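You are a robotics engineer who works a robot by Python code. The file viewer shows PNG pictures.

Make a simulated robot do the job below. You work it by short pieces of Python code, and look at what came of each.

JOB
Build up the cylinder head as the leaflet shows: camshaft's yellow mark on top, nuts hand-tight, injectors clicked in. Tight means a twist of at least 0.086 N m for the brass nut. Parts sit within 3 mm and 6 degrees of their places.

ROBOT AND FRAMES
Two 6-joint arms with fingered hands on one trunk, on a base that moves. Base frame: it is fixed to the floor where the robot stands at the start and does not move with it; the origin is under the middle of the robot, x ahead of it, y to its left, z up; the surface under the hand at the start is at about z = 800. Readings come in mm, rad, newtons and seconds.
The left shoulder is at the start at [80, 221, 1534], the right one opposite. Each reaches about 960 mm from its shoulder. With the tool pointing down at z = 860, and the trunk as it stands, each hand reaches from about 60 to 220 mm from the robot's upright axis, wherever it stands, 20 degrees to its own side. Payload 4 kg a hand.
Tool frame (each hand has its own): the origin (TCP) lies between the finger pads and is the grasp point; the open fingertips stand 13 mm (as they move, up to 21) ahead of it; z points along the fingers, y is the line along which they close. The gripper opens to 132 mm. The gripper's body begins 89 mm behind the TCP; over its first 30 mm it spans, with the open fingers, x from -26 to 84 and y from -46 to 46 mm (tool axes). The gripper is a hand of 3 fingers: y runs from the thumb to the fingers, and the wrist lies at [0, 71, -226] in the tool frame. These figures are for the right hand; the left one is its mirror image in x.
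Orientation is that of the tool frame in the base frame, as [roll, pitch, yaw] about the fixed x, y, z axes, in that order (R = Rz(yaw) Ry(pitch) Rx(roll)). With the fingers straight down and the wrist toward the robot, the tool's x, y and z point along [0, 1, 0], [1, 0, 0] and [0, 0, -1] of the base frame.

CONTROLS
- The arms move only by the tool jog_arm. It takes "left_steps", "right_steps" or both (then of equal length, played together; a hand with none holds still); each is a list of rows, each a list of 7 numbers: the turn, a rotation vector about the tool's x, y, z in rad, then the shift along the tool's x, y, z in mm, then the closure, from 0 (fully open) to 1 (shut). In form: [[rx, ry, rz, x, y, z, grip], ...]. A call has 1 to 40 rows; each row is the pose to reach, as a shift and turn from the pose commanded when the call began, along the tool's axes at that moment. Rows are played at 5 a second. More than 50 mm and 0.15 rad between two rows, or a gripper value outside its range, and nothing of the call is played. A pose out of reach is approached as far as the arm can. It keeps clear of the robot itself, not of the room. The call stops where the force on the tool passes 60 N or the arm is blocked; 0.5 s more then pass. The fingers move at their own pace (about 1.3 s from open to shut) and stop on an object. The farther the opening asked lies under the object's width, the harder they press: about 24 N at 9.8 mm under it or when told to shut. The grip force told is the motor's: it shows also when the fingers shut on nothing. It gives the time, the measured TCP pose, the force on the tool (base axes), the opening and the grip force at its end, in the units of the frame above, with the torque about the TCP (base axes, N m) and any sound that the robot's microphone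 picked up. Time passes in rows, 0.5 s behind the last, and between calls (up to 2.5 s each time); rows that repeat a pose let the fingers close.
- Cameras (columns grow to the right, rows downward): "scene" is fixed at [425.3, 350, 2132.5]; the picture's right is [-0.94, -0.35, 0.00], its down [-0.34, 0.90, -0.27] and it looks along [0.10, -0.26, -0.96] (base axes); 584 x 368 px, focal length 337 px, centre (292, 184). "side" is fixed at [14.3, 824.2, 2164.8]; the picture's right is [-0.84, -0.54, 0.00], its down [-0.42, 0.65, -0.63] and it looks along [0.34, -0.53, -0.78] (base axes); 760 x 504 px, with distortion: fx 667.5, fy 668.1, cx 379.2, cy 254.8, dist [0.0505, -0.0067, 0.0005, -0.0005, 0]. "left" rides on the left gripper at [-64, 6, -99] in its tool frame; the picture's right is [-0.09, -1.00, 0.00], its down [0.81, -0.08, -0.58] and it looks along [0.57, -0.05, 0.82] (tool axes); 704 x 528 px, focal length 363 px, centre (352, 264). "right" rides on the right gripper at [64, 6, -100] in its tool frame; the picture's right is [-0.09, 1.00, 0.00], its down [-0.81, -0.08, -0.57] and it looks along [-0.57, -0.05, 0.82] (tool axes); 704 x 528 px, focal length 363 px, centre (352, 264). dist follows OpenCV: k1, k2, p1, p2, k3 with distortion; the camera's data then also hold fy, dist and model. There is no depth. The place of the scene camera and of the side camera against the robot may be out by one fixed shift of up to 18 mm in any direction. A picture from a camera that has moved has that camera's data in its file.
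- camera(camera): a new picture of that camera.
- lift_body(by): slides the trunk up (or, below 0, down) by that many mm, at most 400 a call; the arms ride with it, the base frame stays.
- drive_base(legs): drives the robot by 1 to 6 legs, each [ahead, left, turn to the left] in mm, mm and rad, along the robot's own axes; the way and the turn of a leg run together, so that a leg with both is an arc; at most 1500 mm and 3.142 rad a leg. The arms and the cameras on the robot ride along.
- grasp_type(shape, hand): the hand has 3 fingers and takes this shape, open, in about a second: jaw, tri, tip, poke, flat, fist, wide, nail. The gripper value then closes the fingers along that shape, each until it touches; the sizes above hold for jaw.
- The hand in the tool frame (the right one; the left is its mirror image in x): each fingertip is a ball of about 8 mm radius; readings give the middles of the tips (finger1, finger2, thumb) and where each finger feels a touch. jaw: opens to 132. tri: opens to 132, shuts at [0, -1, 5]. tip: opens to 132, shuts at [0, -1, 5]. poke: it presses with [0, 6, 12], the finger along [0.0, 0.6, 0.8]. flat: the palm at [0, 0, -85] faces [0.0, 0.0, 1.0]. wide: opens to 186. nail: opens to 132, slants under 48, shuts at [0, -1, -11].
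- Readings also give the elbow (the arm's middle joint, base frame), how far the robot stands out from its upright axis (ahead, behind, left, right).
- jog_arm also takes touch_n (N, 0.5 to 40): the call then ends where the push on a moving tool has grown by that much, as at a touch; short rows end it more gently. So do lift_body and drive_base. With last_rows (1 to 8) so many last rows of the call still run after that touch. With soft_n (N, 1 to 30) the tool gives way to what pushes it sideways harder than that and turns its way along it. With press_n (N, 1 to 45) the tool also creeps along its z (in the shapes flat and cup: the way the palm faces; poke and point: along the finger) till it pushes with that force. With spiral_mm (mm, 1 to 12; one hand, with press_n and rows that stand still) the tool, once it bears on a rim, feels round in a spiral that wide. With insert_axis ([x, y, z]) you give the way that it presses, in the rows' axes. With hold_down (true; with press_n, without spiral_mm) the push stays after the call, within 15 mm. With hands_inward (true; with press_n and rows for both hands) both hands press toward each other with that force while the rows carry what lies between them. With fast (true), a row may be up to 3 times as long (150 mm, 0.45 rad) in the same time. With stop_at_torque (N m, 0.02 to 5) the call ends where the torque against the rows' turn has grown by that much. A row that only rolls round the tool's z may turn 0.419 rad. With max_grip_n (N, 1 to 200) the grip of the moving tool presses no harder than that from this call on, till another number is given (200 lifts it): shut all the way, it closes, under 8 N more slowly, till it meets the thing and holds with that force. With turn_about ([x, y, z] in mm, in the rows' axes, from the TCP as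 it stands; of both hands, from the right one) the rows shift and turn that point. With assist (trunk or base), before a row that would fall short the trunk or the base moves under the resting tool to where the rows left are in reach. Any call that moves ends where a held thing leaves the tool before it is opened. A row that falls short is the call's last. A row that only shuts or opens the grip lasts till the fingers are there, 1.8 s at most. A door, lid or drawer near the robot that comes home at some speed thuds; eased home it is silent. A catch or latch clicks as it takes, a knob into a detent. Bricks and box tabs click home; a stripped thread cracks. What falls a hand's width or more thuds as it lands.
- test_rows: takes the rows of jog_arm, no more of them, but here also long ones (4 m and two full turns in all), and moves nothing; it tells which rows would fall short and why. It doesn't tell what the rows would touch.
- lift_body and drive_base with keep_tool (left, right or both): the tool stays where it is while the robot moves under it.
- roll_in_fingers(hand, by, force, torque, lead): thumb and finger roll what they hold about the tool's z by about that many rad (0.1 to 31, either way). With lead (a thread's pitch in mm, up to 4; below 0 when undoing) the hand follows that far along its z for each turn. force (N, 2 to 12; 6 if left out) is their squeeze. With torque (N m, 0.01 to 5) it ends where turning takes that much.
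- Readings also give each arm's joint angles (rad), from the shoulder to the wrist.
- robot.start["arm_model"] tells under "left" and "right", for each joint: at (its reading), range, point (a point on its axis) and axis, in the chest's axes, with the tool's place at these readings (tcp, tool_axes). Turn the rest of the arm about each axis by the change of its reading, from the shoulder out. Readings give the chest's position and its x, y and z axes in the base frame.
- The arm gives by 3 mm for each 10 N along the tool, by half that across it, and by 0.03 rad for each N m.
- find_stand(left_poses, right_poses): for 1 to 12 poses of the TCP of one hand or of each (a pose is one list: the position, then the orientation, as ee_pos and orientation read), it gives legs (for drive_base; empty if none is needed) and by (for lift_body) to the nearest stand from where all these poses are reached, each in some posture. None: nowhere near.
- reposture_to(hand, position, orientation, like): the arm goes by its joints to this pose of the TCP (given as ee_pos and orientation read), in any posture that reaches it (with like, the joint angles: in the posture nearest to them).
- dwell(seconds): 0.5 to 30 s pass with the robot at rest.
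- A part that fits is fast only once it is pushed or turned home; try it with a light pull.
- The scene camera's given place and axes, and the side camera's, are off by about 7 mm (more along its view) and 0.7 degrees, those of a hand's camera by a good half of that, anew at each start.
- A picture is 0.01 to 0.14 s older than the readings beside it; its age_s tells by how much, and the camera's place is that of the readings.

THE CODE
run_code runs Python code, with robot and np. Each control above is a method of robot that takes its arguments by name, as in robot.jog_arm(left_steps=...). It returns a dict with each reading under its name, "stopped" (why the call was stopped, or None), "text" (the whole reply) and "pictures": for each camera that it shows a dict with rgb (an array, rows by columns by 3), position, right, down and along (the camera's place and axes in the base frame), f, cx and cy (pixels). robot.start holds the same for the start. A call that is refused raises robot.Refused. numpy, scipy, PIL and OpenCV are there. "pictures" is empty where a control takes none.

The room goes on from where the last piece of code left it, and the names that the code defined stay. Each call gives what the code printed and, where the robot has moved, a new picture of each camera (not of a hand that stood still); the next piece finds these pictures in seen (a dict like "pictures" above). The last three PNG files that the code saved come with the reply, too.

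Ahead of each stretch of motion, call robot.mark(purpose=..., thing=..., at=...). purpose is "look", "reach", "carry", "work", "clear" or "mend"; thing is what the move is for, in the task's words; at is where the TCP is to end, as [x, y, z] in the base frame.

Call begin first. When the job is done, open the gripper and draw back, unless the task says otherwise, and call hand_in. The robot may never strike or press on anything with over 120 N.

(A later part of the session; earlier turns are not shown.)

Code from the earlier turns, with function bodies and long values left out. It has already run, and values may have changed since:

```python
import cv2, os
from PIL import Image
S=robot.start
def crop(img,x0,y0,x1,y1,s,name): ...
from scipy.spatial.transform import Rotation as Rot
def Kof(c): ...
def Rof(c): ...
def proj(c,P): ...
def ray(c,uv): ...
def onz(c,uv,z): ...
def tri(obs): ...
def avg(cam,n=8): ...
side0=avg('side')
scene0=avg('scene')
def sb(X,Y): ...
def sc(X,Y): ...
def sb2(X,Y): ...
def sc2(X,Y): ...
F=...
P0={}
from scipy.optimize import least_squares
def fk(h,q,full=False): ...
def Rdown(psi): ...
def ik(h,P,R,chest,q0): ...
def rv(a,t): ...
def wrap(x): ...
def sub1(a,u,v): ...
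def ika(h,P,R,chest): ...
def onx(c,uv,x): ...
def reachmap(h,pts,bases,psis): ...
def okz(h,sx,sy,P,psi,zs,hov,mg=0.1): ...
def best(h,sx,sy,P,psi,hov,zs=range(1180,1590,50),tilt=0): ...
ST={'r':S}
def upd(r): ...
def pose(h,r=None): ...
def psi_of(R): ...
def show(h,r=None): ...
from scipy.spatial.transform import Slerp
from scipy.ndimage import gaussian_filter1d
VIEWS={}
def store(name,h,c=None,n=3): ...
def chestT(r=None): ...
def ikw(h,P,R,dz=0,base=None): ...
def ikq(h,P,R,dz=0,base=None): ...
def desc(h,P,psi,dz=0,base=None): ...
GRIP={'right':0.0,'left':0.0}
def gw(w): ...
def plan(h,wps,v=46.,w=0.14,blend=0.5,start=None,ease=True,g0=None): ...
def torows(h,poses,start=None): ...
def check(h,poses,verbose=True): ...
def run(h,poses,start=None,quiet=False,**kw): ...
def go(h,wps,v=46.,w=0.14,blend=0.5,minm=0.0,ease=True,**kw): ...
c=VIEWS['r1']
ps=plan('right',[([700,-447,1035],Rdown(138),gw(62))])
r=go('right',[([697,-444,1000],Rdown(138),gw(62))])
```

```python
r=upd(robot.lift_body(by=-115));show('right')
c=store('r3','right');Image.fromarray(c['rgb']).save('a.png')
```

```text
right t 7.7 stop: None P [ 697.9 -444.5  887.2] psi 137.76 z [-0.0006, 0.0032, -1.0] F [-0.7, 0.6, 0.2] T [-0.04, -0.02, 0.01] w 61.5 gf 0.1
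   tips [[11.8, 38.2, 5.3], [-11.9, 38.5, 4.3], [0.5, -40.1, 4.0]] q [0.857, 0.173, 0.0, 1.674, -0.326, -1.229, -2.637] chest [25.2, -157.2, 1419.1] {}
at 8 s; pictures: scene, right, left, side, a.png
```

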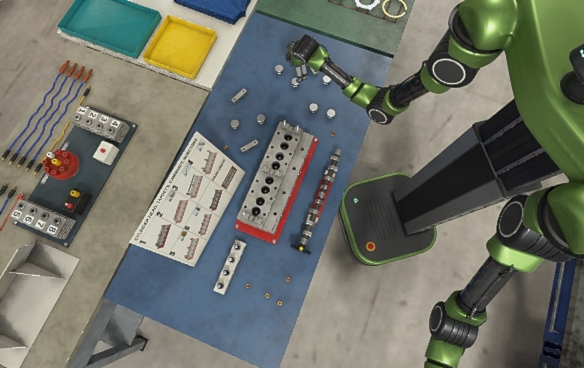

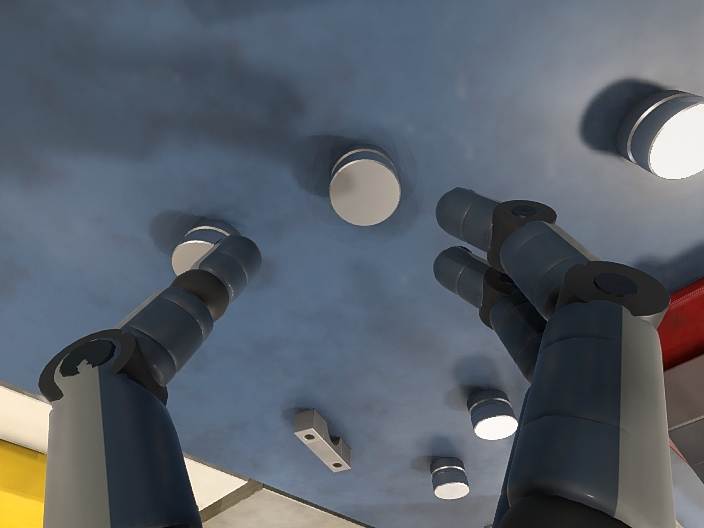

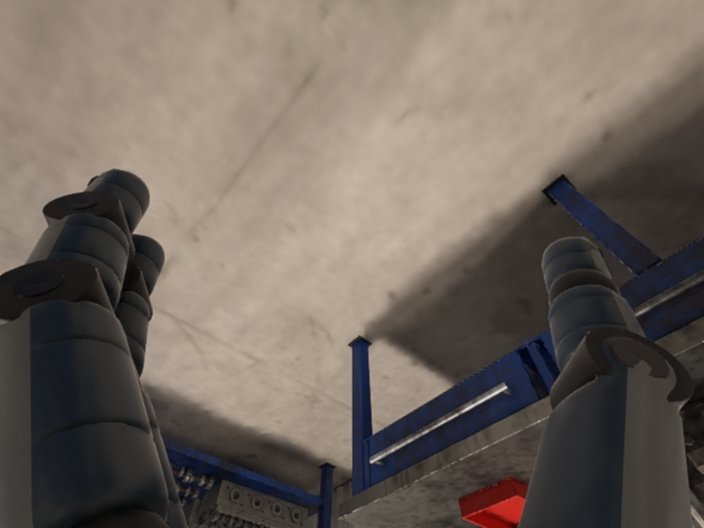

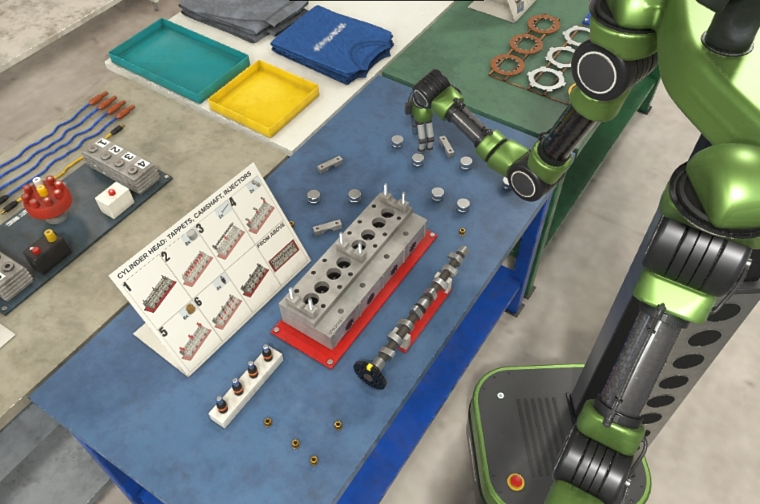

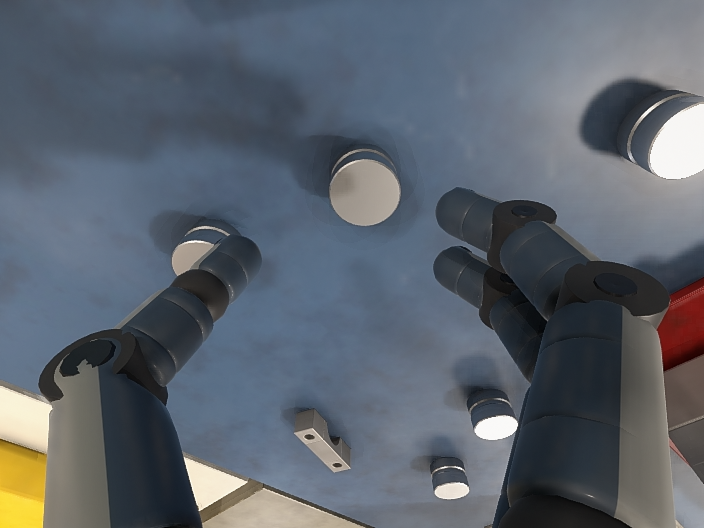

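```python
from scipy.ndimage import map_coordinates
for n,c in VIEWS.items():
    P,R=c['pose'];print(n,R.T@(c['position']-P),np.round(Rot.from_matrix(R.T@Rof(c).T).as_rotvec(),4).tolist())
def samp(img,uv):
    uv=np.array(uv)-0.5
    return np.stack([map_coordinates(img[...,k].astype(float),[uv[...,1],uv[...,0]],order=1,mode='nearest') for k in range(3)],-1)
def backz(c,uvs,z):
    d=np.array(c.get('dist',np.zeros(5)),float)
    n=cv2.undistortPoints(np.array(uvs,float).reshape(-1,1,2),Kof(c),d).reshape(-1,2)
    r=np.c_[n,np.ones(len(n))]@Rof(c)
    return c['position']+r*((z-c['position'][2])/r[:,2])[:,None]
def fitcirc(c,C,rad,win=(4,2,1.5),arc=None,fixr=False,sign=0,dbg=None):
    C=np.array(C,float);img=c['rgb'];H,W=img.shape[:2]
    th=np.radians(np.linspace(0,360,72,endpoint=False) if arc is None else np.linspace(arc[0],arc[1],60))
    for wn in win:
        pts=C+rad*np.c_[np.cos(th),np.sin(th),0*th];uv=proj(c,pts)
        tg=proj(c,pts+0.05*np.c_[-np.sin(th),np.cos(th),0*th])-uv
        nr=np.c_[tg[:,1],-tg[:,0]];nr/=np.linalg.norm(nr,axis=1)[:,None]
        nr*=np.sign(((uv-proj(c,C))*nr).sum(1))[:,None]
        t=np.arange(-wn-1,wn+1.01,0.125)
        v=samp(img,uv[:,None,:]+t[None,:,None]*nr[:,None,:])
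        dv=gaussian_filter1d(v,4,axis=1,order=1)
        g=np.linalg.norm(dv,axis=2) if sign==0 else sign*dv.sum(2)
        g[:,:8]=-1;g[:,-8:]=-1
        k=g.argmax(1);e=uv+t[k][:,None]*nr;st=g.max(1)
        ok=(e[:,0]>3)&(e[:,0]<W-3)&(e[:,1]>3)&(e[:,1]<H-3)&(st>0.25*np.median(st))&(k>8)&(k<len(t)-9)
        if ok.sum()<8: return None
        Q=backz(c,e[ok],C[2])[:,:2];mm=np.linalg.norm(C-c['position'])/c['f']
        if fixr:
            s=least_squares(lambda x:np.linalg.norm(Q-x[:2],axis=1)-rad,C[:2],loss='cauchy',f_scale=0.3*mm)
        else:
            s=least_squares(lambda x:np.linalg.norm(Q-x[:2],axis=1)-x[2],[*C[:2],rad],loss='cauchy',f_scale=0.3*mm);rad=s.x[2]
        C[:2]=s.x[:2]
    if dbg is not None: dbg.append((C.copy(),rad,e[ok]))
    return C,rad,float(np.median(np.abs(s.fun))/mm),int(ok.sum())
def overlay(c,box,s,name,circs=(),pts=(),lines=(),dots=()):
    x0,y0,x1,y1=box
    im=cv2.resize(c['rgb'][y0:y1,x0:x1],None,fx=s,fy=s,interpolation=cv2.INTER_CUBIC).copy()
    T=lambda uv:((np.array(uv)-[x0,y0])*s-0.5)
    th=np.linspace(0,2*np.pi,48)
    for cc in circs:
        C,rad=cc[:2]
        for p in T(proj(c,np.array(C)+rad*np.c_[np.cos(th),np.sin(th),0*th])): cv2.circle(im,tuple(np.round(p).astype(int).tolist()),1,(0,255,0),-1)
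    for P in pts:
        p=T(proj(c,P)[0]);cv2.drawMarker(im,tuple(np.round(p).astype(int).tolist()),(255,0,0),cv2.MARKER_CROSS,10,1)
    for L in lines:
        q=np.round(T(proj(c,L))).astype(np.int32);cv2.polylines(im,[q],False,(255,255,0),1)
    for d in dots:
        cv2.circle(im,tuple(np.round(T(d)).astype(int).tolist()),1,(255,0,255),-1)
    if name: Image.fromarray(im).save(name)
    return im
OBS={}
def addc(vn,name,uv,z,rad,dbg=None,**kw):
    c=VIEWS[vn];f=fitcirc(c,onz(c,uv,z),rad,dbg=dbg,**kw)
    if f is None: print(vn,name,'fail');return
    OBS.setdefault(name,{})[vn]=proj(c,f[0])[0];print(vn,name,f[0],'r %.2f res %.2f n %d'%f[1:])
D={}
for vn,L in dict(r1=[('tA',(446,143),15.5),('tB',(362,15),15.5),('cap1a',(261,160),3.5),('cap1b',(222,87),3.5)],
  r2=[('tA',(252,183),15.5),('tB',(360,128),15.5),('tE',(567,92),15.5),('tG',(461,322),15.5),('tH',(431,387),15.5),('cap2a',(339,367),3.5),('cap2b',(318,338),3.5)],
  r3=[('tB',(364,193),15.5),('tG',(495,427),15.5),('tH',(452,490),15.5),('cap2a',(337,465),3.5),('cap2b',(310,436),3.5)]).items():
    D[vn]=[]
    for n,uv,rad in L: addc(vn,n,uv,826 if n[0]=='t' else 820,rad,dbg=D[vn],win=(3,2,1.5) if rad>5 else (1.5,1))
overlay(VIEWS['r2'],(200,40,620,420),3,'a.png',D['r2']);overlay(VIEWS['r3'],(160,120,540,510),3,'b.png',D['r3'],pts=[VIEWS['r3']['pose'][0]+VIEWS['r3']['pose'][1]@t for t in VIEWS['r3']['tips']]);
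```

```text
r1 [  63.32    5.31 -101.82] [-0.4631, -0.5045, 1.6102]
r2 [  62.77    6.42 -102.42] [-0.4644, -0.5067, 1.6029]
r3 [  65.56    6.33 -100.12] [-0.4614, -0.5087, 1.6038]
r1 tA [ 787.99 -478.61  826.  ] r 17.30 res 0.14 n 72
r1 tB [ 696.73 -443.19  826.  ] r 16.99 res 0.18 n 44
r1 cap1a [ 677.04 -558.46  820.  ] r 4.46 res 0.11 n 72
r1 cap1b [ 635.7  -524.56  820.  ] r 4.46 res 0.09 n 72
r2 tA [ 791.36 -468.49  826.  ] r 17.32 res 0.12 n 72
r2 tB [ 699.68 -433.09  826.  ] r 17.25 res 0.20 n 72
r2 tE [ 583.25 -343.31  826.  ] r 17.10 res 0.19 n 72
r2 tG [ 774.55 -214.03  826.  ] r 17.23 res 0.18 n 72
r2 tH [ 869.18 -151.44  826.  ] r 17.30 res 0.20 n 72
r2 cap2a [ 916.84 -260.16  820.  ] r 4.21 res 0.09 n 72
r2 cap2b [ 896.31 -310.08  820.  ] r 4.18 res 0.09 n 72
r3 tB [ 698.61 -435.19  826.  ] r 17.09 res 0.19 n 67
r3 tG [ 773.21 -218.66  826.  ] r 17.08 res 0.27 n 72
r3 tH [ 866.65 -157.21  826.  ] r 17.16 res 0.36 n 72
r3 cap2a [ 912.99 -265.18  820.  ] r 4.08 res 0.15 n 72
r3 cap2b [ 892.85 -314.32  820.  ] r 4.11 res 0.19 n 72
at 8 s; pictures: a.png, b.png
```

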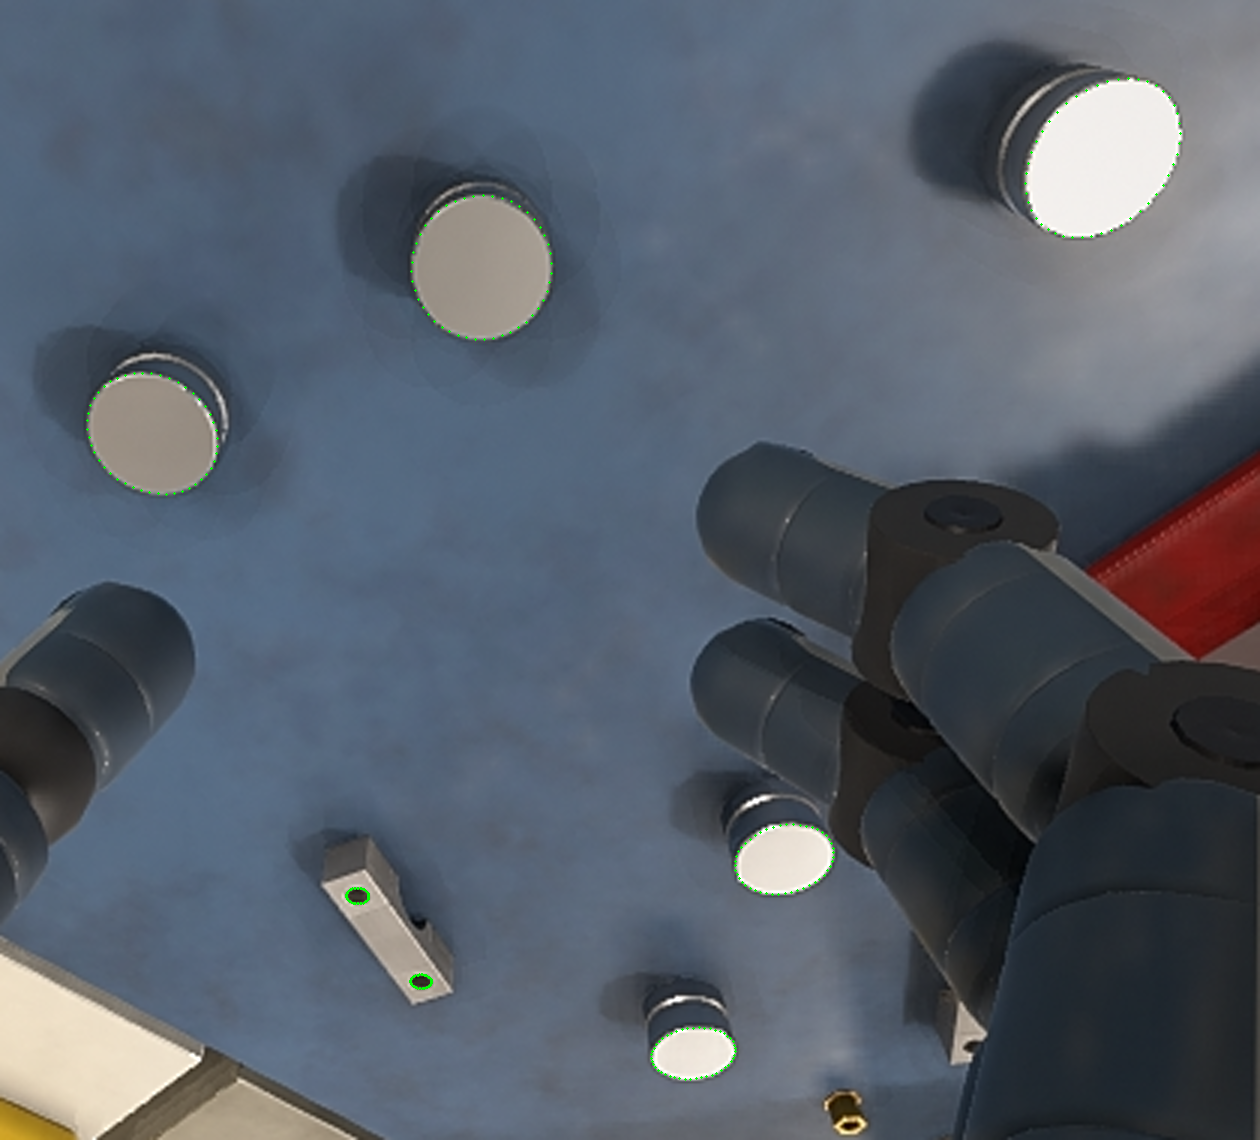

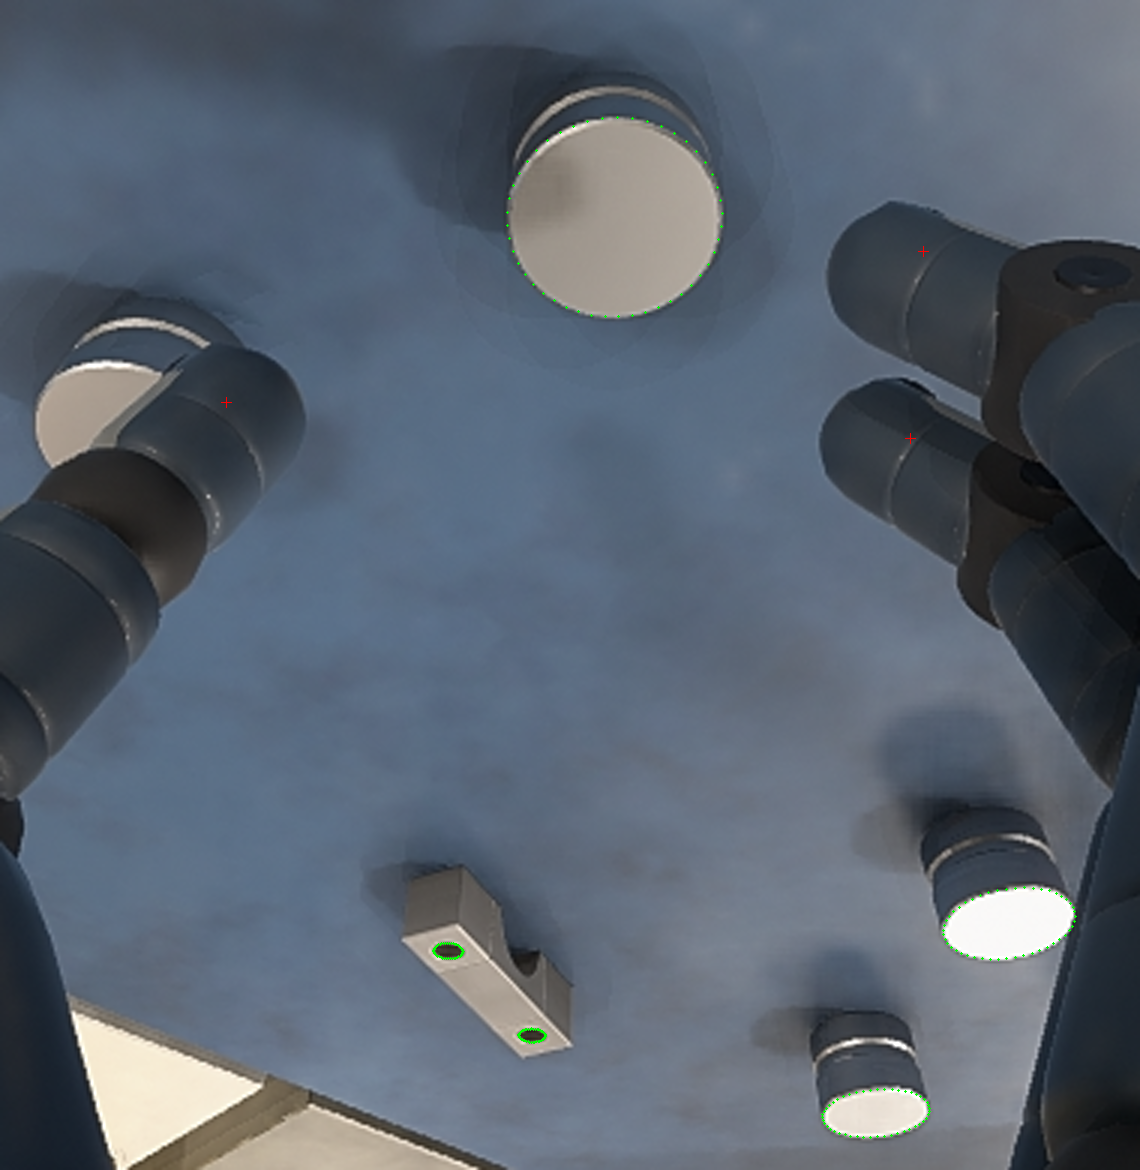

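```python
for n,c in VIEWS.items(): print(n,c['position'].tolist(),c['right'].tolist(),c['down'].tolist(),c['along'].tolist(),c['pose'][0])
for i in range(3):
    r=robot.camera(camera='right');c=r['pictures']['right'];print(c['position'].tolist(),c['along'].tolist(),r.keys() if i==0 else '',r['text'] if i==0 else '')
c=seen['right'];print(c['position'].tolist(),c['along'].tolist())
c=seen['left'];P,R=pose('left');print(R.T@(c['position']-P),np.round(Rot.from_matrix(R.T@Rof(c).T).as_rotvec(),4).tolist())
for h in ('left','right'):
    c=S['pictures'][h];P,R=pose(h,S);print(h,R.T@(c['position']-P),np.round(Rot.from_matrix(R.T@Rof(c).T).as_rotvec(),4).tolist())
Rn=np.array([[-0.09,1,0],[-0.81,-0.08,-0.57],[-0.57,-0.05,0.82]]).T;print(Rot.from_matrix(Rn).as_rotvec().tolist())
```

```text
r1 [690.1, -443.1, 1088.0] [0.868, 0.4965, -0.0011] [0.4065, -0.7094, 0.5757] [0.2851, -0.5003, -0.8176] [ 722.1 -498.4  986.4]
r2 [649.8, -488.3, 1103.0] [-0.6781, 0.735, 0.0015] [0.6009, 0.5533, 0.577] [0.4232, 0.3921, -0.8168] [ 696.8 -445.9 1000.7]
r3 [649.2, -489.1, 987.2] [-0.6761, 0.7367, 0.0008] [0.6024, 0.5523, 0.5763] [0.4242, 0.3901, -0.8172] [ 697.9 -444.5  887.2]
[649.2, -489.1, 987.2] [0.4242, 0.3901, -0.8172] dict_keys(['stopped', 'text', 'taken', 'pictures']) taken
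[649.2, -489.1, 987.2] [0.4242, 0.3901, -0.8172]  
[649.2, -489.1, 987.2] [0.4242, 0.3901, -0.8172]  
[649.2, -489.1, 987.2] [0.4242, 0.3901, -0.8172]
[ -66.53    6.93 -100.6 ] [-0.4624, 0.5076, -1.6038]
left [ -64.59    7.56 -100.21] [-0.4619, 0.5079, -1.6087]
right [  63.7     5.77 -101.09] [-0.4595, -0.5106, 1.6058]
[-0.46315175018684995, -0.5038737779493458, 1.6067914378300188]
at 8 s; pictures: none, as the robot has not moved
```

```python
VIEWS['side']=dict(side0,hand='side');VIEWS['scene']=dict(scene0,hand='scene')
for k,(a,b) in F.items():
    if k in ('camend','cammid','camJL','mark') : continue
    OBS.setdefault(k,{})['side']=np.array(a);OBS[k]['scene']=np.array(b)
def zgroup(k):
    if k[0]=='t' and len(k)==2: return 'tap'
    if k.startswith('cap'): return 'cap'
    if k[0]=='b' and k[1].isdigit(): return 'bore'
    if k[0]=='h' and k[1].isdigit(): return 'bore'
    if k[0]=='i' and k[1].isdigit(): return 'ih'
    if k.startswith('inj'): return 'inj'
    if k.startswith('bolt'): return 'bolt'
    if k.startswith('nut'): return 'nut'
    if k[0]=='s' and k[1].isdigit(): return 'stud'
    return k
CAL={k:np.zeros(6) for k in ('right','left','side','scene')}
VC={}
def corr(c,d):
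    c=dict(c);R=Rof(c).T
    c['position']=np.array(c['position'])+R@d[:3]
    R=R@Rot.from_rotvec(d[3:]).as_matrix();c['right'],c['down'],c['along']=R.T
    return c
def cam(c):
    if isinstance(c,str):
        n=c;c=corr(VIEWS[n],CAL[VIEWS[n]['hand']])
        return corr(c,VC[n]) if n in VC else c
    return corr(c,CAL[c['hand']])
def fproj(c,P):
    if 'dist' in c: return proj(c,P)
    q=(np.atleast_2d(P)-c['position'])@Rof(c).T
    return q[:,:2]/q[:,2:]*c['f']+[c['cx'],c['cy']]
PT=dict(P0);EXTRA=[]
def bundle(sp=0.15,sr=0.0004,verbose=True):
    names=[k for k in OBS if len(OBS[k])>=2 or (len(OBS[k])==1 and zgroup(k)!=k)]
    for k in names:
        if k not in PT:
            g=[PT[j][2] for j in PT if zgroup(j)==zgroup(k)]
            vn=list(OBS[k])[0]
            PT[k]=onz(cam(vn),OBS[k][vn],np.mean(g)) if g else tri([(cam(v),u) for v,u in OBS[k].items()])[0]
    groups=sorted({zgroup(k) for k in names});cams=list(CAL)
    vs=sorted({v for k in names for v in OBS[k]});hv=[v for v in vs if VIEWS[v]['hand'] in('right','left')]
    x0=np.r_[np.concatenate([CAL[k] for k in cams]),np.concatenate([VC.get(v,np.zeros(6)) for v in hv]),np.concatenate([PT[k][:2] for k in names]),[np.mean([PT[k][2] for k in names if zgroup(k)==g]) for g in groups]]
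    gi=np.array([groups.index(zgroup(k)) for k in names]);o1=24;o2=o1+6*len(hv);o3=o2+2*len(names)
    idx={v:[i for i,k in enumerate(names) if v in OBS[k]] for v in vs};uvs={v:np.array([OBS[names[i]][v] for i in idx[v]]) for v in vs}
    lite={v:{a:b for a,b in VIEWS[v].items() if a!='rgb'} for v in vs}
    def unpack(x): return {k:x[6*i:6*i+6] for i,k in enumerate(cams)},{v:x[o1+6*i:o1+6*i+6] for i,v in enumerate(hv)},np.c_[x[o2:o3].reshape(-1,2),x[o3:][gi]]
    def f(x,det=False):
        cal,vc,P=unpack(x);res=[];dd={}
        for v in vs:
            c=corr(lite[v],cal[lite[v]['hand']])
            if v in vc: c=corr(c,vc[v])
            e=fproj(c,P[idx[v]])-uvs[v];dd[v]=e;res.append(e.ravel()/(0.3 if v in vc else 0.35))
        if det: return dd
        for k in cams: res.append(cal[k]/(np.r_[[3.]*3,[.006]*3] if k in('right','left') else np.r_[[14.]*3,[.012]*3]))
        for v in hv: res.append(vc[v]/np.r_[[sp]*3,[sr]*3])
        for ex in EXTRA: res.append(np.atleast_1d(ex(cal,dict(zip(names,P)))))
        return np.concatenate(res)
    s=least_squares(f,x0,loss='soft_l1',f_scale=2.0,x_scale='jac')
    cal,vc,P=unpack(s.x);CAL.update({k:v.copy() for k,v in cal.items()});VC.update({k:v.copy() for k,v in vc.items()})
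    for k,p in zip(names,P): PT[k]=p.copy()
    if verbose:
        dd=f(s.x,True);cov=np.linalg.pinv(s.jac.T@s.jac);sd=np.sqrt(np.diag(cov))
        for i,k in enumerate(cams): print(k,CAL[k][:3],np.round(CAL[k][3:],4).tolist(),'sd',sd[6*i:6*i+3])
        for v in vs: print(v,'n',len(dd[v]),'rms %.2f'%np.sqrt((dd[v]**2).mean()),'worst',names[idx[v][np.abs(dd[v]).max(1).argmax()]],'%.2f'%np.abs(dd[v]).max(),(vc[v][:3],np.round(vc[v][3:],4).tolist()) if v in vc else '')
        print({g:(round(float(z),1),round(float(e),1)) for g,z,e in zip(groups,s.x[o3:],sd[o3:])},'cost',s.cost)
    return names
nm=bundle()
for k in nm: print(k,PT[k])
```

```text
right [ 2.61 -5.52 -2.  ] [0.0062, -0.0039, -0.0023] sd [0.66 2.08 2.84]
left [-0. -0.  0.] [-0.0, -0.0, -0.0] sd [3. 3. 3.]
side [  0.95  13.29 -22.12] [-0.0025, -0.0012, 0.0102] sd [7.93 7.3  7.84]
scene [  1.88   9.8  -18.4 ] [-0.0073, 0.0056, -0.0046] sd [7.26 7.83 6.38]
r1 n 4 rms 0.09 worst tA 0.17 (array([ 0.01,  0.01, -0.01]), [-0.0, 0.0, -0.0])
r2 n 7 rms 0.12 worst tA 0.20 (array([-0.08, -0.1 ,  0.03]), [0.0003, -0.0003, 0.0002])
r3 n 5 rms 0.14 worst cap2a 0.23 (array([ 0.08,  0.08, -0.02]), [-0.0002, 0.0003, -0.0002])
scene n 42 rms 0.19 worst lfBL 0.61 
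side n 42 rms 0.15 worst cap2b 0.73 
{'bolt': (806.5, 5.0), 'bore': (896.4, 4.7), 'cap': (811.1, 3.7), 'ih': (876.1, 4.9), 'inj': (868.7, 5.2), 'lfBL': (809.0, 6.1), 'lfBR': (795.8, 6.0), 'lfTL': (1060.3, 6.0), 'lfTR': (1054.5, 5.7), 'nut': (801.9, 4.9), 'stud': (956.7, 5.1), 'tap': (817.9, 3.7)} cost 28.941025258488196
tA [ 787.89 -472.35  817.86]
tB [ 694.39 -436.15  817.86]
cap1a [ 674.25 -554.37  811.09]
cap1b [ 631.66 -519.73  811.09]
tE [ 575.66 -344.7   817.86]
tG [ 770.31 -214.35  817.86]
tH [ 865.82 -151.88  817.86]
cap2a [ 915.5  -260.72  811.09]
cap2b [ 894.75 -311.43  811.09]
tC [ 567.93 -499.2   817.86]
tD [ 427.45 -492.74  817.86]
tF [ 495.52 -345.49  817.86]
cap3a [785.97 -58.61 811.09]
cap3b [ 752.83 -103.38  811.09]
nutR [ 456.62 -269.02  801.94]
nutL [862.08 -42.4  801.94]
nut1 [557.05 445.37 801.94]
b1 [ 615.44 -141.16  896.43]
b2 [ 616.62 -101.7   896.43]
b3 [617.6  -53.13 896.43]
b4 [618.31 -12.29 896.43]
b5 [619.69  52.2  896.43]
b6 [620.55  93.13 896.43]
b7 [621.09 141.24 896.43]
b8 [622.65 181.55 896.43]
i1 [ 547.96 -122.26  876.07]
i2 [549.88 -32.99 876.07]
i3 [552.    73.02 876.07]
i4 [553.58 161.93 876.07]
s1a [ 643.92 -176.63  956.65]
s1b [ 588.19 -175.4   956.65]
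boltFL [684.82 251.81 806.47]
boltNL [524.77 255.06 806.47]
boltNR [ 516.17 -209.96  806.47]
inj1 [644.23 328.53 868.66]
inj2 [646.01 379.   868.66]
inj3 [647.13 428.97 868.66]
inj4 [647.87 479.98 868.66]
lfTL [ 934.01  442.18 1060.31]
lfTR [ 901.26   13.82 1054.49]
lfBR [744.58  29.88 795.77]
lfBL [776.3  455.37 808.98]
at 8 s; pictures: none, as the robot has not moved
```

```python
MOUNT={'right':(np.array([63.8,6.0,-101.2]),Rot.from_rotvec([-0.462,-0.5076,1.6057]).as_matrix()),'left':(np.array([-65.,6.5,-100.3]),Rot.from_rotvec([-0.462,0.5076,-1.6057]).as_matrix())}
def toolcam(h,img=None,cal=None):
    p,R=MOUNT[h];c=dict(position=p,right=R[:,0],down=R[:,1],along=R[:,2],f=362.9,cx=352.,cy=264.,rgb=img)
    return corr(c,CAL[h] if cal is None else cal)
def sph_outline(c,C,r,n=60):
    d=np.array(C)-c['position'];L=np.linalg.norm(d);d/=L
    a=np.cross(d,c['down']);a/=np.linalg.norm(a);b=np.cross(d,a);th=np.linspace(0,2*np.pi,n)
    return c['position']+d*(L-r*r/L)+r*np.sqrt(1-r*r/L/L)*(np.outer(np.cos(th),a)+np.outer(np.sin(th),b))
Rm=MOUNT['right'][1]
cal=CAL['right'].copy();cal[:3]+=Rm.T@[0,0,-8]
ims=[]
for vn,boxes in (('r3',[(190,210,290,310),(410,180,510,280)]),('r1',[(90,220,190,320),(515,175,615,275)])):
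    c=toolcam('right',VIEWS[vn]['rgb'],cal)
    ims.append(np.hstack([overlay(c,b,6,None,lines=[sph_outline(c,t,8) for t in VIEWS[vn]['tips']]) for b in boxes]))
Image.fromarray(np.vstack(ims)).save('a.png')
```

```text
at 8 s; pictures: a.png
```

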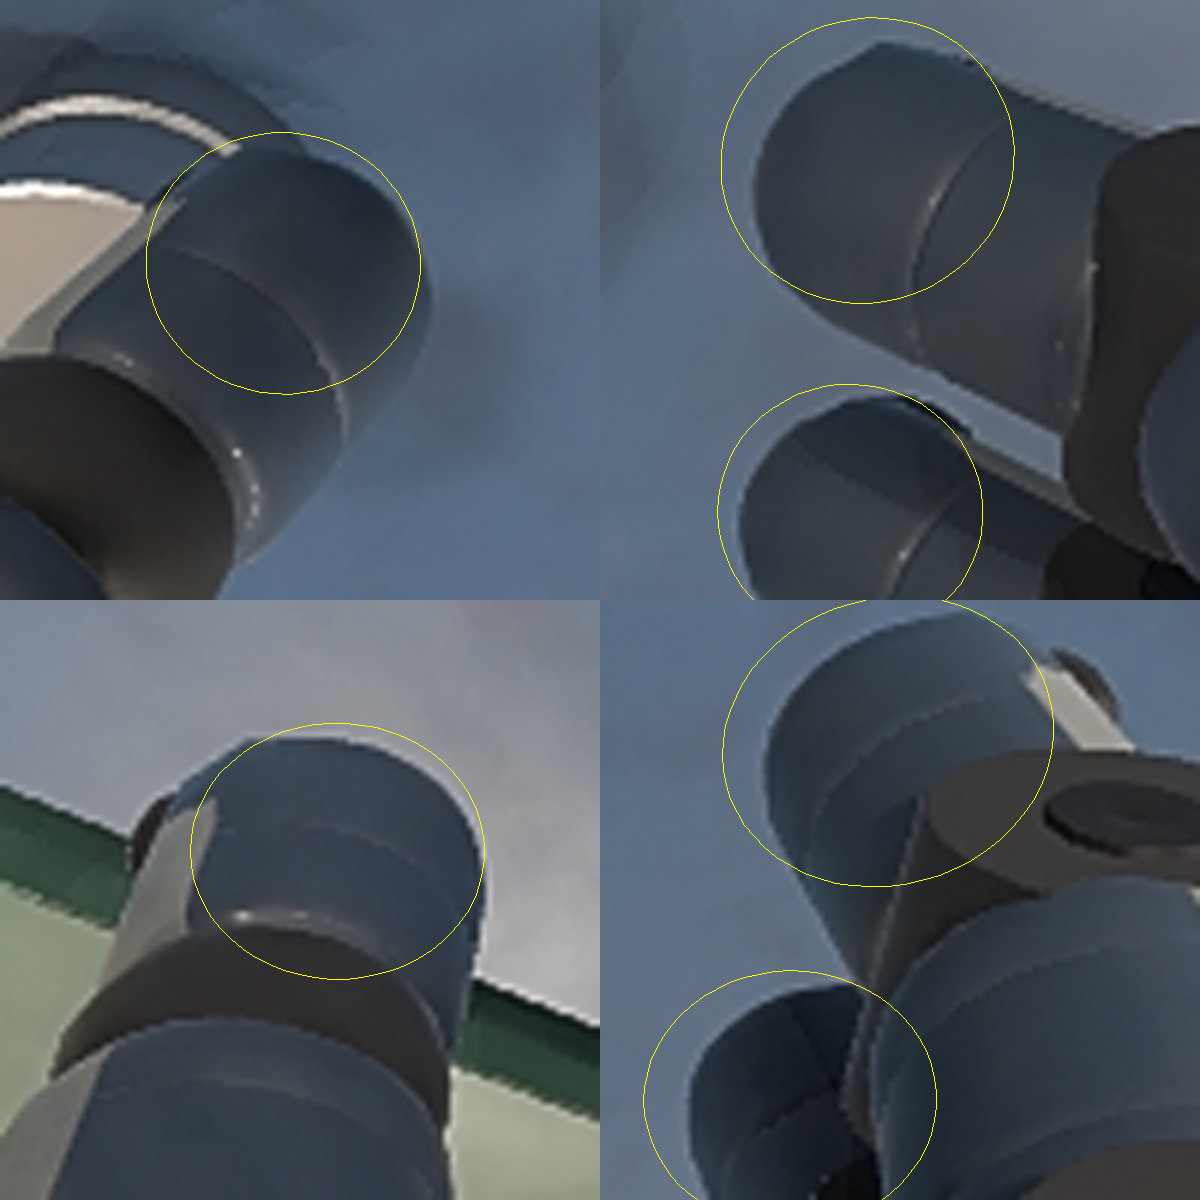

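```python
SIL=[]
def addsil(h,vn,i,org,s,pts):
    for X,Y in pts: SIL.append((h,VIEWS[vn]['tips'][i],(org[0]+X/s,org[1]+Y/s)))
addsil('right','r3',2,(190,210),6,[(432,305),(415,230),(375,185),(320,157)])
addsil('right','r3',0,(410,180),6,[(155,190),(175,125),(225,75),(165,250)])
addsil('right','r3',1,(410,180),6,[(138,520),(160,455),(210,415),(152,590)])
addsil('right','r1',2,(90,220),6,[(487,300),(470,225),(420,170),(340,140)])
addsil('right','r1',0,(515,175),6,[(165,165),(190,100),(260,45),(330,20)])
addsil('right','r1',1,(515,175),6,[(88,500),(110,440),(170,400),(240,385)])
def silres(cal,P=None):
    out=[];cs={h:toolcam(h,cal=cal[h]) for h in ('right','left')}
    for h,t,uv in SIL:
        c=cs[h];r=np.array([(uv[0]-352)/362.9,(uv[1]-264)/362.9,1])@Rof(c);r/=np.linalg.norm(r)
        out.append((np.linalg.norm(np.cross(t-c['position'],r))-8)/0.8)
    return np.array(out)
EXTRA[:]=[silres]
nm=bundle();print(silres(CAL)*0.8,toolcam('right')['position'])
for k in nm: print(k,PT[k])
c=cam('r3');print(fitcirc(c,PT['tB'],17))
def toolpose(c,h=None):
    h=h or c['hand'];p,Rm=MOUNT[h];R=Rof(c).T@Rm.T;R=Rot.from_matrix(R).as_matrix();return c['position']-R@p,R
P,R=toolpose(VIEWS['r3']);print(P,psi_of(R),R[:,2].tolist())
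overlay(c,(310,120,420,240),8,'a.png',[(PT['tB'],17)]);
```

```text
right [ 1.27 -2.63 -6.  ] [0.0053, -0.0007, -0.0002] sd [0.49 0.36 0.47]
left [ 0. -0. -0.] [-0.0, 0.0, -0.0] sd [3. 3. 3.]
side [ -0.46   8.81 -21.96] [-0.0024, -0.0004, 0.0106] sd [7.44 6.94 7.6 ]
scene [  0.93   7.47 -20.51] [-0.0069, 0.006, -0.0039] sd [7.17 7.66 5.83]
r1 n 4 rms 0.08 worst tA 0.17 (array([0.08, 0.05, 0.02]), [-0.0001, 0.0002, 0.0001])
r2 n 7 rms 0.14 worst cap2b 0.22 (array([-0.14, -0.2 ,  0.02]), [0.0005, -0.0005, 0.0002])
r3 n 5 rms 0.15 worst cap2a 0.26 (array([ 0.26,  0.1 , -0.04]), [-0.0003, 0.0005, -0.0002])
scene n 42 rms 0.19 worst lfBL 0.61 
side n 42 rms 0.15 worst cap2b 0.69 
{'bolt': (812.4, 3.6), 'bore': (902.2, 3.2), 'cap': (816.8, 1.1), 'ih': (882.0, 3.5), 'inj': (874.4, 3.9), 'lfBL': (814.8, 5.0), 'lfBR': (801.7, 4.9), 'lfTL': (1065.6, 4.9), 'lfTR': (1059.9, 4.5), 'nut': (807.9, 3.5), 'stud': (962.4, 3.8), 'tap': (823.9, 1.0)} cost 36.1026420454117
[ 0.52  0.32  0.17  0.23 -0.47 -0.73 -0.93 -0.15  0.21  0.48  0.41  0.04  0.67  0.33  0.34  0.56 -0.25 -0.41 -0.72 -0.42 -0.54 -0.02  0.04  0.41] [  69.26    7.78 -104.6 ]
tA [ 787.59 -472.66  823.94]
tB [ 694.51 -436.62  823.94]
cap1a [ 674.35 -554.4   816.84]
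cap1b [ 631.94 -519.84  816.84]
tE [ 576.19 -345.15  823.94]
tG [ 770.49 -215.11  823.94]
tH [ 865.8  -152.74  823.94]
cap2a [ 915.25 -261.47  816.84]
cap2b [ 894.4  -312.15  816.84]
tC [ 568.27 -499.15  823.94]
tD [ 428.13 -492.62  823.94]
tF [ 496.14 -345.72  823.94]
cap3a [786.24 -59.85 816.84]
cap3b [ 753.14 -104.51  816.84]
nutR [ 457.44 -269.51  807.9 ]
nutL [862.08 -43.63 807.9 ]
nut1 [558.15 443.24 807.9 ]
b1 [ 615.96 -141.93  902.25]
b2 [ 617.17 -102.56  902.25]
b3 [618.18 -54.1  902.25]
b4 [618.92 -13.35 902.25]
b5 [620.34  51.   902.25]
b6 [621.22  91.84 902.25]
b7 [621.8  139.83 902.25]
b8 [623.38 180.05 902.25]
i1 [ 548.65 -123.02  881.95]
i2 [550.63 -33.95 881.95]
i3 [552.83  71.82 881.95]
i4 [554.46 160.52 881.95]
s1a [ 644.34 -177.29  962.38]
s1b [ 588.75 -176.02  962.38]
boltFL [685.45 250.05 812.45]
boltNL [525.8  253.41 812.45]
boltNR [ 516.88 -210.59  812.45]
inj1 [645.05 326.63 874.44]
inj2 [646.86 376.98 874.44]
inj3 [648.01 426.83 874.44]
inj4 [648.78 477.72 874.44]
lfTL [ 934.18  439.85 1065.64]
lfTR [ 901.22   12.54 1059.89]
lfBR [744.93  28.55 801.73]
lfBL [776.89 453.03 814.83]
(array([ 694.49, -436.69,  823.94]), np.float64(17.602164954915843), 0.1530695706031991, 66)
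[ 696.55 -445.58  886.15] 137.8422157329743 [0.0008370802148705623, 0.00244580328079687, -0.9999966586659305]
at 8 s; pictures: a.png
```

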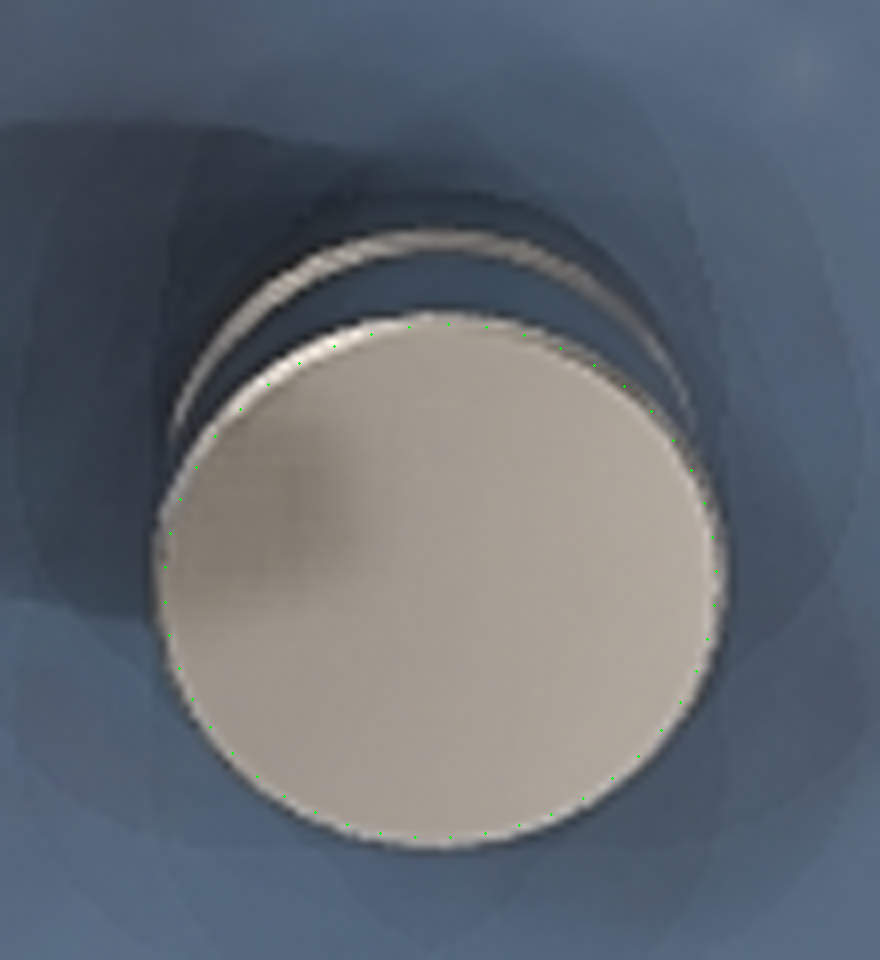

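```python
DIFF={'right':[],'left':[]}
def rpose(h,r=None):
    r=r or ST['r']
    return np.array(r[h+'_ee_pos'],float),Rot.from_euler('xyz',r[h+'_orientation']).as_matrix()
def pose(h,r=None):
    if r is not None: return rpose(h,r)
    c=robot.camera(camera=h)['pictures'][h]
    return toolpose(c,h)
def show(h,r=None):
    r=r or ST['r'];P,R=pose(h);Pr,Rr=rpose(h,r)
    DIFF[h].append(np.r_[R.T@(Pr-P),Rot.from_matrix(R.T@Rr).as_rotvec()])
    known=('stopped','text','clock','pictures','trunk travel left (down, up)','robot x, y, heading','stands out','chest position','chest axes')
    ex={k:v for k,v in r.items() if k not in known and not any(k==a+b for a in('left','right') for b in('_ee_pos','_orientation','_ft_force','_ft_torque','_grip_width','_grip_force','_shape','_fingertips','_joint angles','_elbow')) and 'joints allow' not in k}
    print(h,'t',r['clock'],'stop:',r['stopped'],'P',P,'psi %.2f'%psi_of(R),'z',np.round(R[:2,2],4).tolist(),'F',r[h+'_ft_force'],'T',r[h+'_ft_torque'],'w',r[h+'_grip_width'],'gf',r[h+'_grip_force'])
    print('   tips',r[h+'_fingertips'],'chest z',r['chest position'][2],ex)
def grip(h,g,n=1,**kw):
    r=upd(robot.jog_arm(**{h+'_steps':[[0,0,0,0,0,0,g]]*n},**kw));GRIP[h]=g;show(h);return r
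R=Rdown(138);T=PT['tB']-R@[0,1,0]
robot.mark(purpose='reach',thing='tappet',at=T.tolist())
r=go('right',[(T+[0,0,22],R,gw(54)),(T,R,gw(52))],v=30)
print(T)
c=store('r4','right');print(fitcirc(cam('r4'),PT['tB'],17.5))
```

```text
4 rows; min margin 0.39 j6 at row 0; elbow min 1054; max joint step 0.06
right t 9.0 stop: None P [ 697.16 -437.63  824.39] psi 137.82 z [-0.0002, 0.0022] F [0.1, -0.4, -0.5] T [-0.02, 0.02, 0.02] w 51.8 gf 0.1
   tips [[11.9, 34.1, 6.2], [-12.1, 34.5, 4.8], [-0.1, -34.6, 3.4]] chest z 1419.0 {}
[ 695.26 -437.29  823.94]
(array([ 696.92, -436.81,  823.94]), np.float64(17.79251772895976), 0.1721625149162, 61)
at 9 s; pictures: scene, right, side
```

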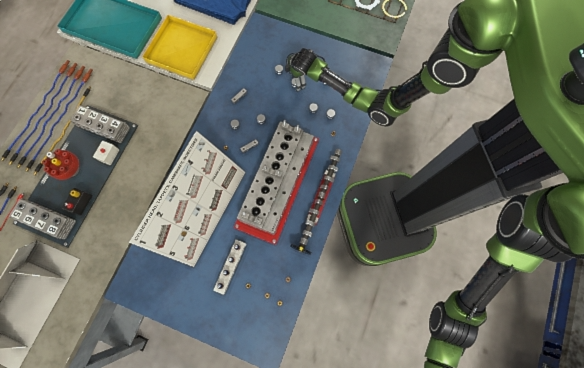

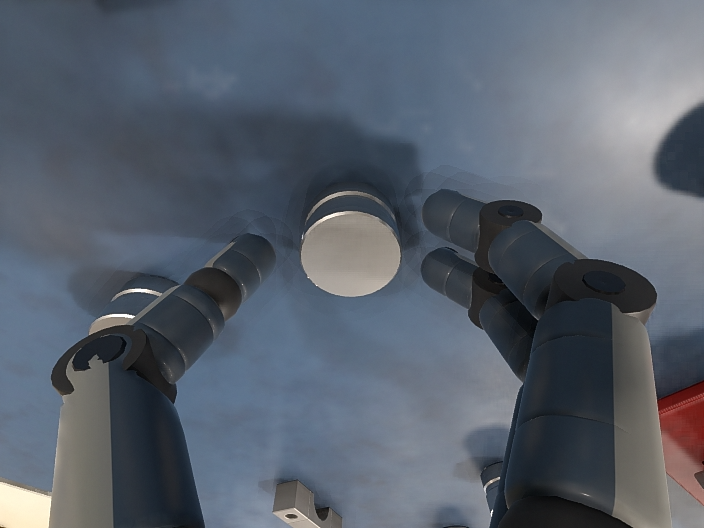

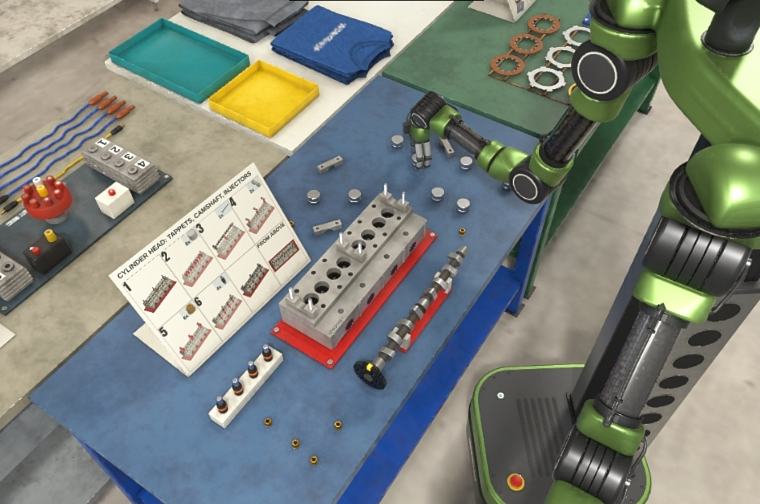

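```python
def meas(h):
    P1,R1=toolpose(robot.camera(camera=h)['pictures'][h],h);P2,R2=rpose(h)
    DIFF[h].append(np.r_[R1.T@(P2-P1),Rot.from_matrix(R1.T@R2).as_rotvec()])
    return (P1+P2)/2,R1@Rot.from_rotvec(0.5*Rot.from_matrix(R1.T@R2).as_rotvec()).as_matrix()
BEL={}
def fuse(h,pred,k,kr=None):
    Pm,Rm=meas(h)
    if pred is None: BEL[h]=(Pm,Rm);return
    P,R=pred;kr=np.mean(k) if kr is None else kr
    INN[h]=(Pm-P,Rot.from_matrix(Rm@R.T).as_rotvec())
    k=np.where(np.abs(Pm-P)>2.5,1.0,k)
    BEL[h]=(P+k*(Pm-P),Rot.from_rotvec(kr*INN[h][1]).as_matrix()@R)
INN={}
def pose(h,r=None): return BEL[h] if r is None else rpose(h,r)
def show(h,r=None):
    r=r or ST['r'];P,R=pose(h)
    known=('stopped','text','clock','pictures','trunk travel left (down, up)','robot x, y, heading','stands out','chest position','chest axes')
    ex={k:v for k,v in r.items() if k not in known and not any(k==a+b for a in('left','right') for b in('_ee_pos','_orientation','_ft_force','_ft_torque','_grip_width','_grip_force','_shape','_fingertips','_joint angles','_elbow')) and 'joints allow' not in k}
    print(h,'t',r['clock'],'stop:',r['stopped'],'P',P,'psi %.2f'%psi_of(R),'z',np.round(R[:2,2],4).tolist(),'inn',INN[h][0] if h in INN else '','F',r[h+'_ft_force'],'T',r[h+'_ft_torque'],'w',r[h+'_grip_width'],'gf',r[h+'_grip_force'])
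    print('   tips',r[h+'_fingertips'],'chest z',r['chest position'][2],ex)
def run(h,poses,start=None,quiet=False,**kw):
    rows=torows(h,poses,start);P,R=pose(h)
    r=upd(robot.jog_arm(**{h+'_steps':rows},**kw)); GRIP[h]=rows[-1][6]
    d=np.linalg.norm(poses[-1][0]-P)+200*Rot.from_matrix(R.T@poses[-1][1]).magnitude()
    k=float(np.clip(0.15+d/400,0,0.7))
    if 'spiral_mm' in kw or 'soft_n' in kw: fuse(h,poses[-1][:2],np.ones(3),0.4)
    elif r['stopped'] or 'press_n' in kw: fuse(h,poses[-1][:2],np.array([k,k,1.0]),k)
    else: fuse(h,poses[-1][:2],np.full(3,k))
    if not quiet: show(h)
    return r
def grip(h,g,n=1,**kw):
    P,R=pose(h);return run(h,[(P,R,g)]*n,**kw)
def store(name,h,n=3):
    c=dict(avg(h,n));c['hand']=h;P,R=pose(h);c['pose']=(P,R);c['tips']=np.array(ST['r'][h+'_fingertips'])
    p,Rm=MOUNT[h];c['position']=P+R@p;c['right'],c['down'],c['along']=(R@Rm).T
    VIEWS[name]=c;VC.pop(name,None);return c
fuse('left',None,1);fuse('right',(T+[0.3,0,0.5],R),np.full(3,0.3));show('right')
# older views: average the camera's place with the TCP reading
for vn in ('r1','r2','r3'):
    c=VIEWS[vn];P1,R1=toolpose(c);P2,R2=c['pose'];P=(P1+P2)/2;Rr=R1@Rot.from_rotvec(0.5*Rot.from_matrix(R1.T@R2).as_rotvec()).as_matrix()
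    p,Rm=MOUNT['right'];c['position']=P+Rr@p;c['right'],c['down'],c['along']=(Rr@Rm).T;c['pose']=(P,Rr)
store('r4','right');f=fitcirc(cam('r4'),PT['tB'],17.5);print(f);OBS['tB']['r4']=proj(cam('r4'),f[0])[0]
robot.mark(purpose='reach',thing='tappet',at=T.tolist())
r=grip('right',gw(15),max_grip_n=18)
c=store('r5','right');print(fitcirc(cam('r5'),PT['tB'],17.5))
```

```text
right t 9.0 stop: None P [ 695.76 -437.43  824.53] psi 137.95 z [-0.0003, 0.0006] inn [ 0.67 -0.48  0.3 ] F [0.1, -0.4, -0.5] T [-0.02, 0.02, 0.02] w 51.8 gf 0.1
   tips [[11.9, 34.1, 6.2], [-12.1, 34.5, 4.8], [-0.1, -34.6, 3.4]] chest z 1419.0 {}
(array([ 695.58, -436.54,  823.94]), np.float64(17.799765343718366), 0.14621267839918775, 61)
right t 10.2 stop: None P [ 695.68 -437.46  824.49] psi 137.92 z [-0.0004, 0.0008] inn [-0.54 -0.19 -0.29] F [-0.3, -0.1, -0.5] T [-0.03, 0.03, 0.0] w 29.4 gf 17.5
   tips [[11.7, 21.8, 4.4], [-12.2, 21.6, 3.3], [-0.2, -21.0, 3.2]] chest z 1419.0 {'left_mean force': [-0.06, 0.1, 0.02], 'right_mean force': [0.25, 0.16, -0.22], 'right_touch': [[10.4, 17.3, 5.7], [-9.1, 17.4, 4.0], [-0.5, -15.7, 3.1]]}
(array([ 695.59, -435.11,  823.94]), np.float64(17.879638861595065), 0.2704396855034074, 59)
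at 10 s; pictures: scene, right, side
```

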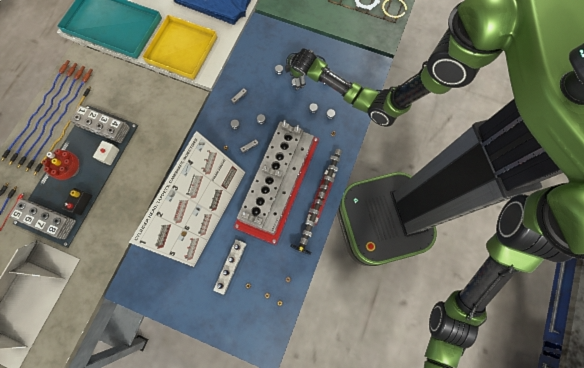

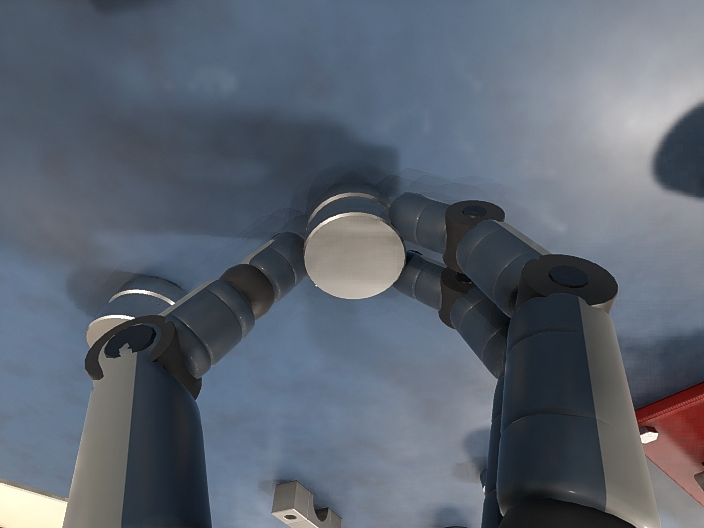

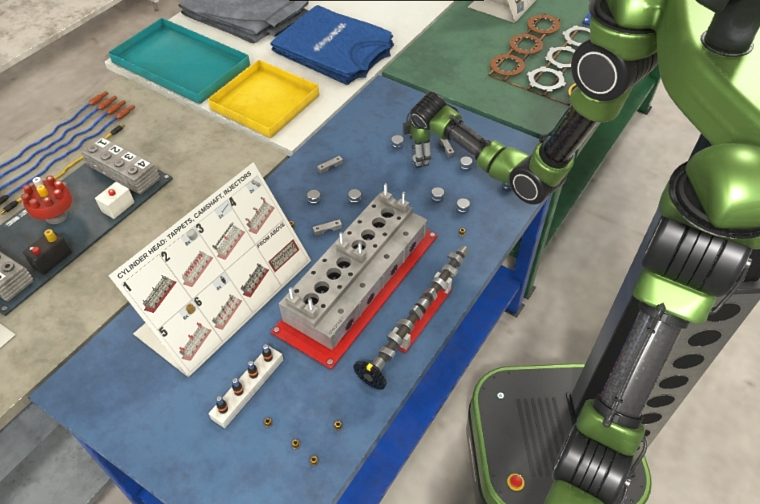

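```python
PSI=178.7
P,R=pose('right');B=PT['b1'].copy()
robot.mark(purpose='carry',thing='tappet',at=[B[0],B[1],918])
r=go('right',[(P+[0,0,70],R,None),([660,-300,1005],Rdown(156),None),([B[0]+2,B[1]-25,1010],Rdown(PSI-2),None),([B[0]+2,B[1],982],Rdown(PSI),None)],blend=0.6)
c=store('r6','right')
overlay(cam('r6'),(200,60,520,528),2.5,'a.png',[(PT['b%d'%i],18) for i in range(1,9)],pts=[PT[k] for k in ('s1a','s1b','i1','i2','i3','i4')]);
```

```text
11 rows; min margin 0.20 j6 at row 8; elbow min 1047; max joint step 0.11
right t 13.6 stop: None P [ 616.99 -141.59  980.83] psi 178.85 z [0.002, 0.0012] inn [-1.38  0.5  -1.67] F [-0.2, 0.1, -0.8] T [0.0, -0.03, 0.02] w 29.1 gf 18.1
   tips [[11.7, 21.8, 4.4], [-11.7, 22.5, 5.4], [-0.2, -21.0, 3.2]] chest z 1418.2 {'right_touch': [[10.3, 16.8, 4.4], [-9.0, 17.4, 5.1], [-0.3, -15.4, 3.6]]}
at 14 s; pictures: scene, right, side, a.png
```

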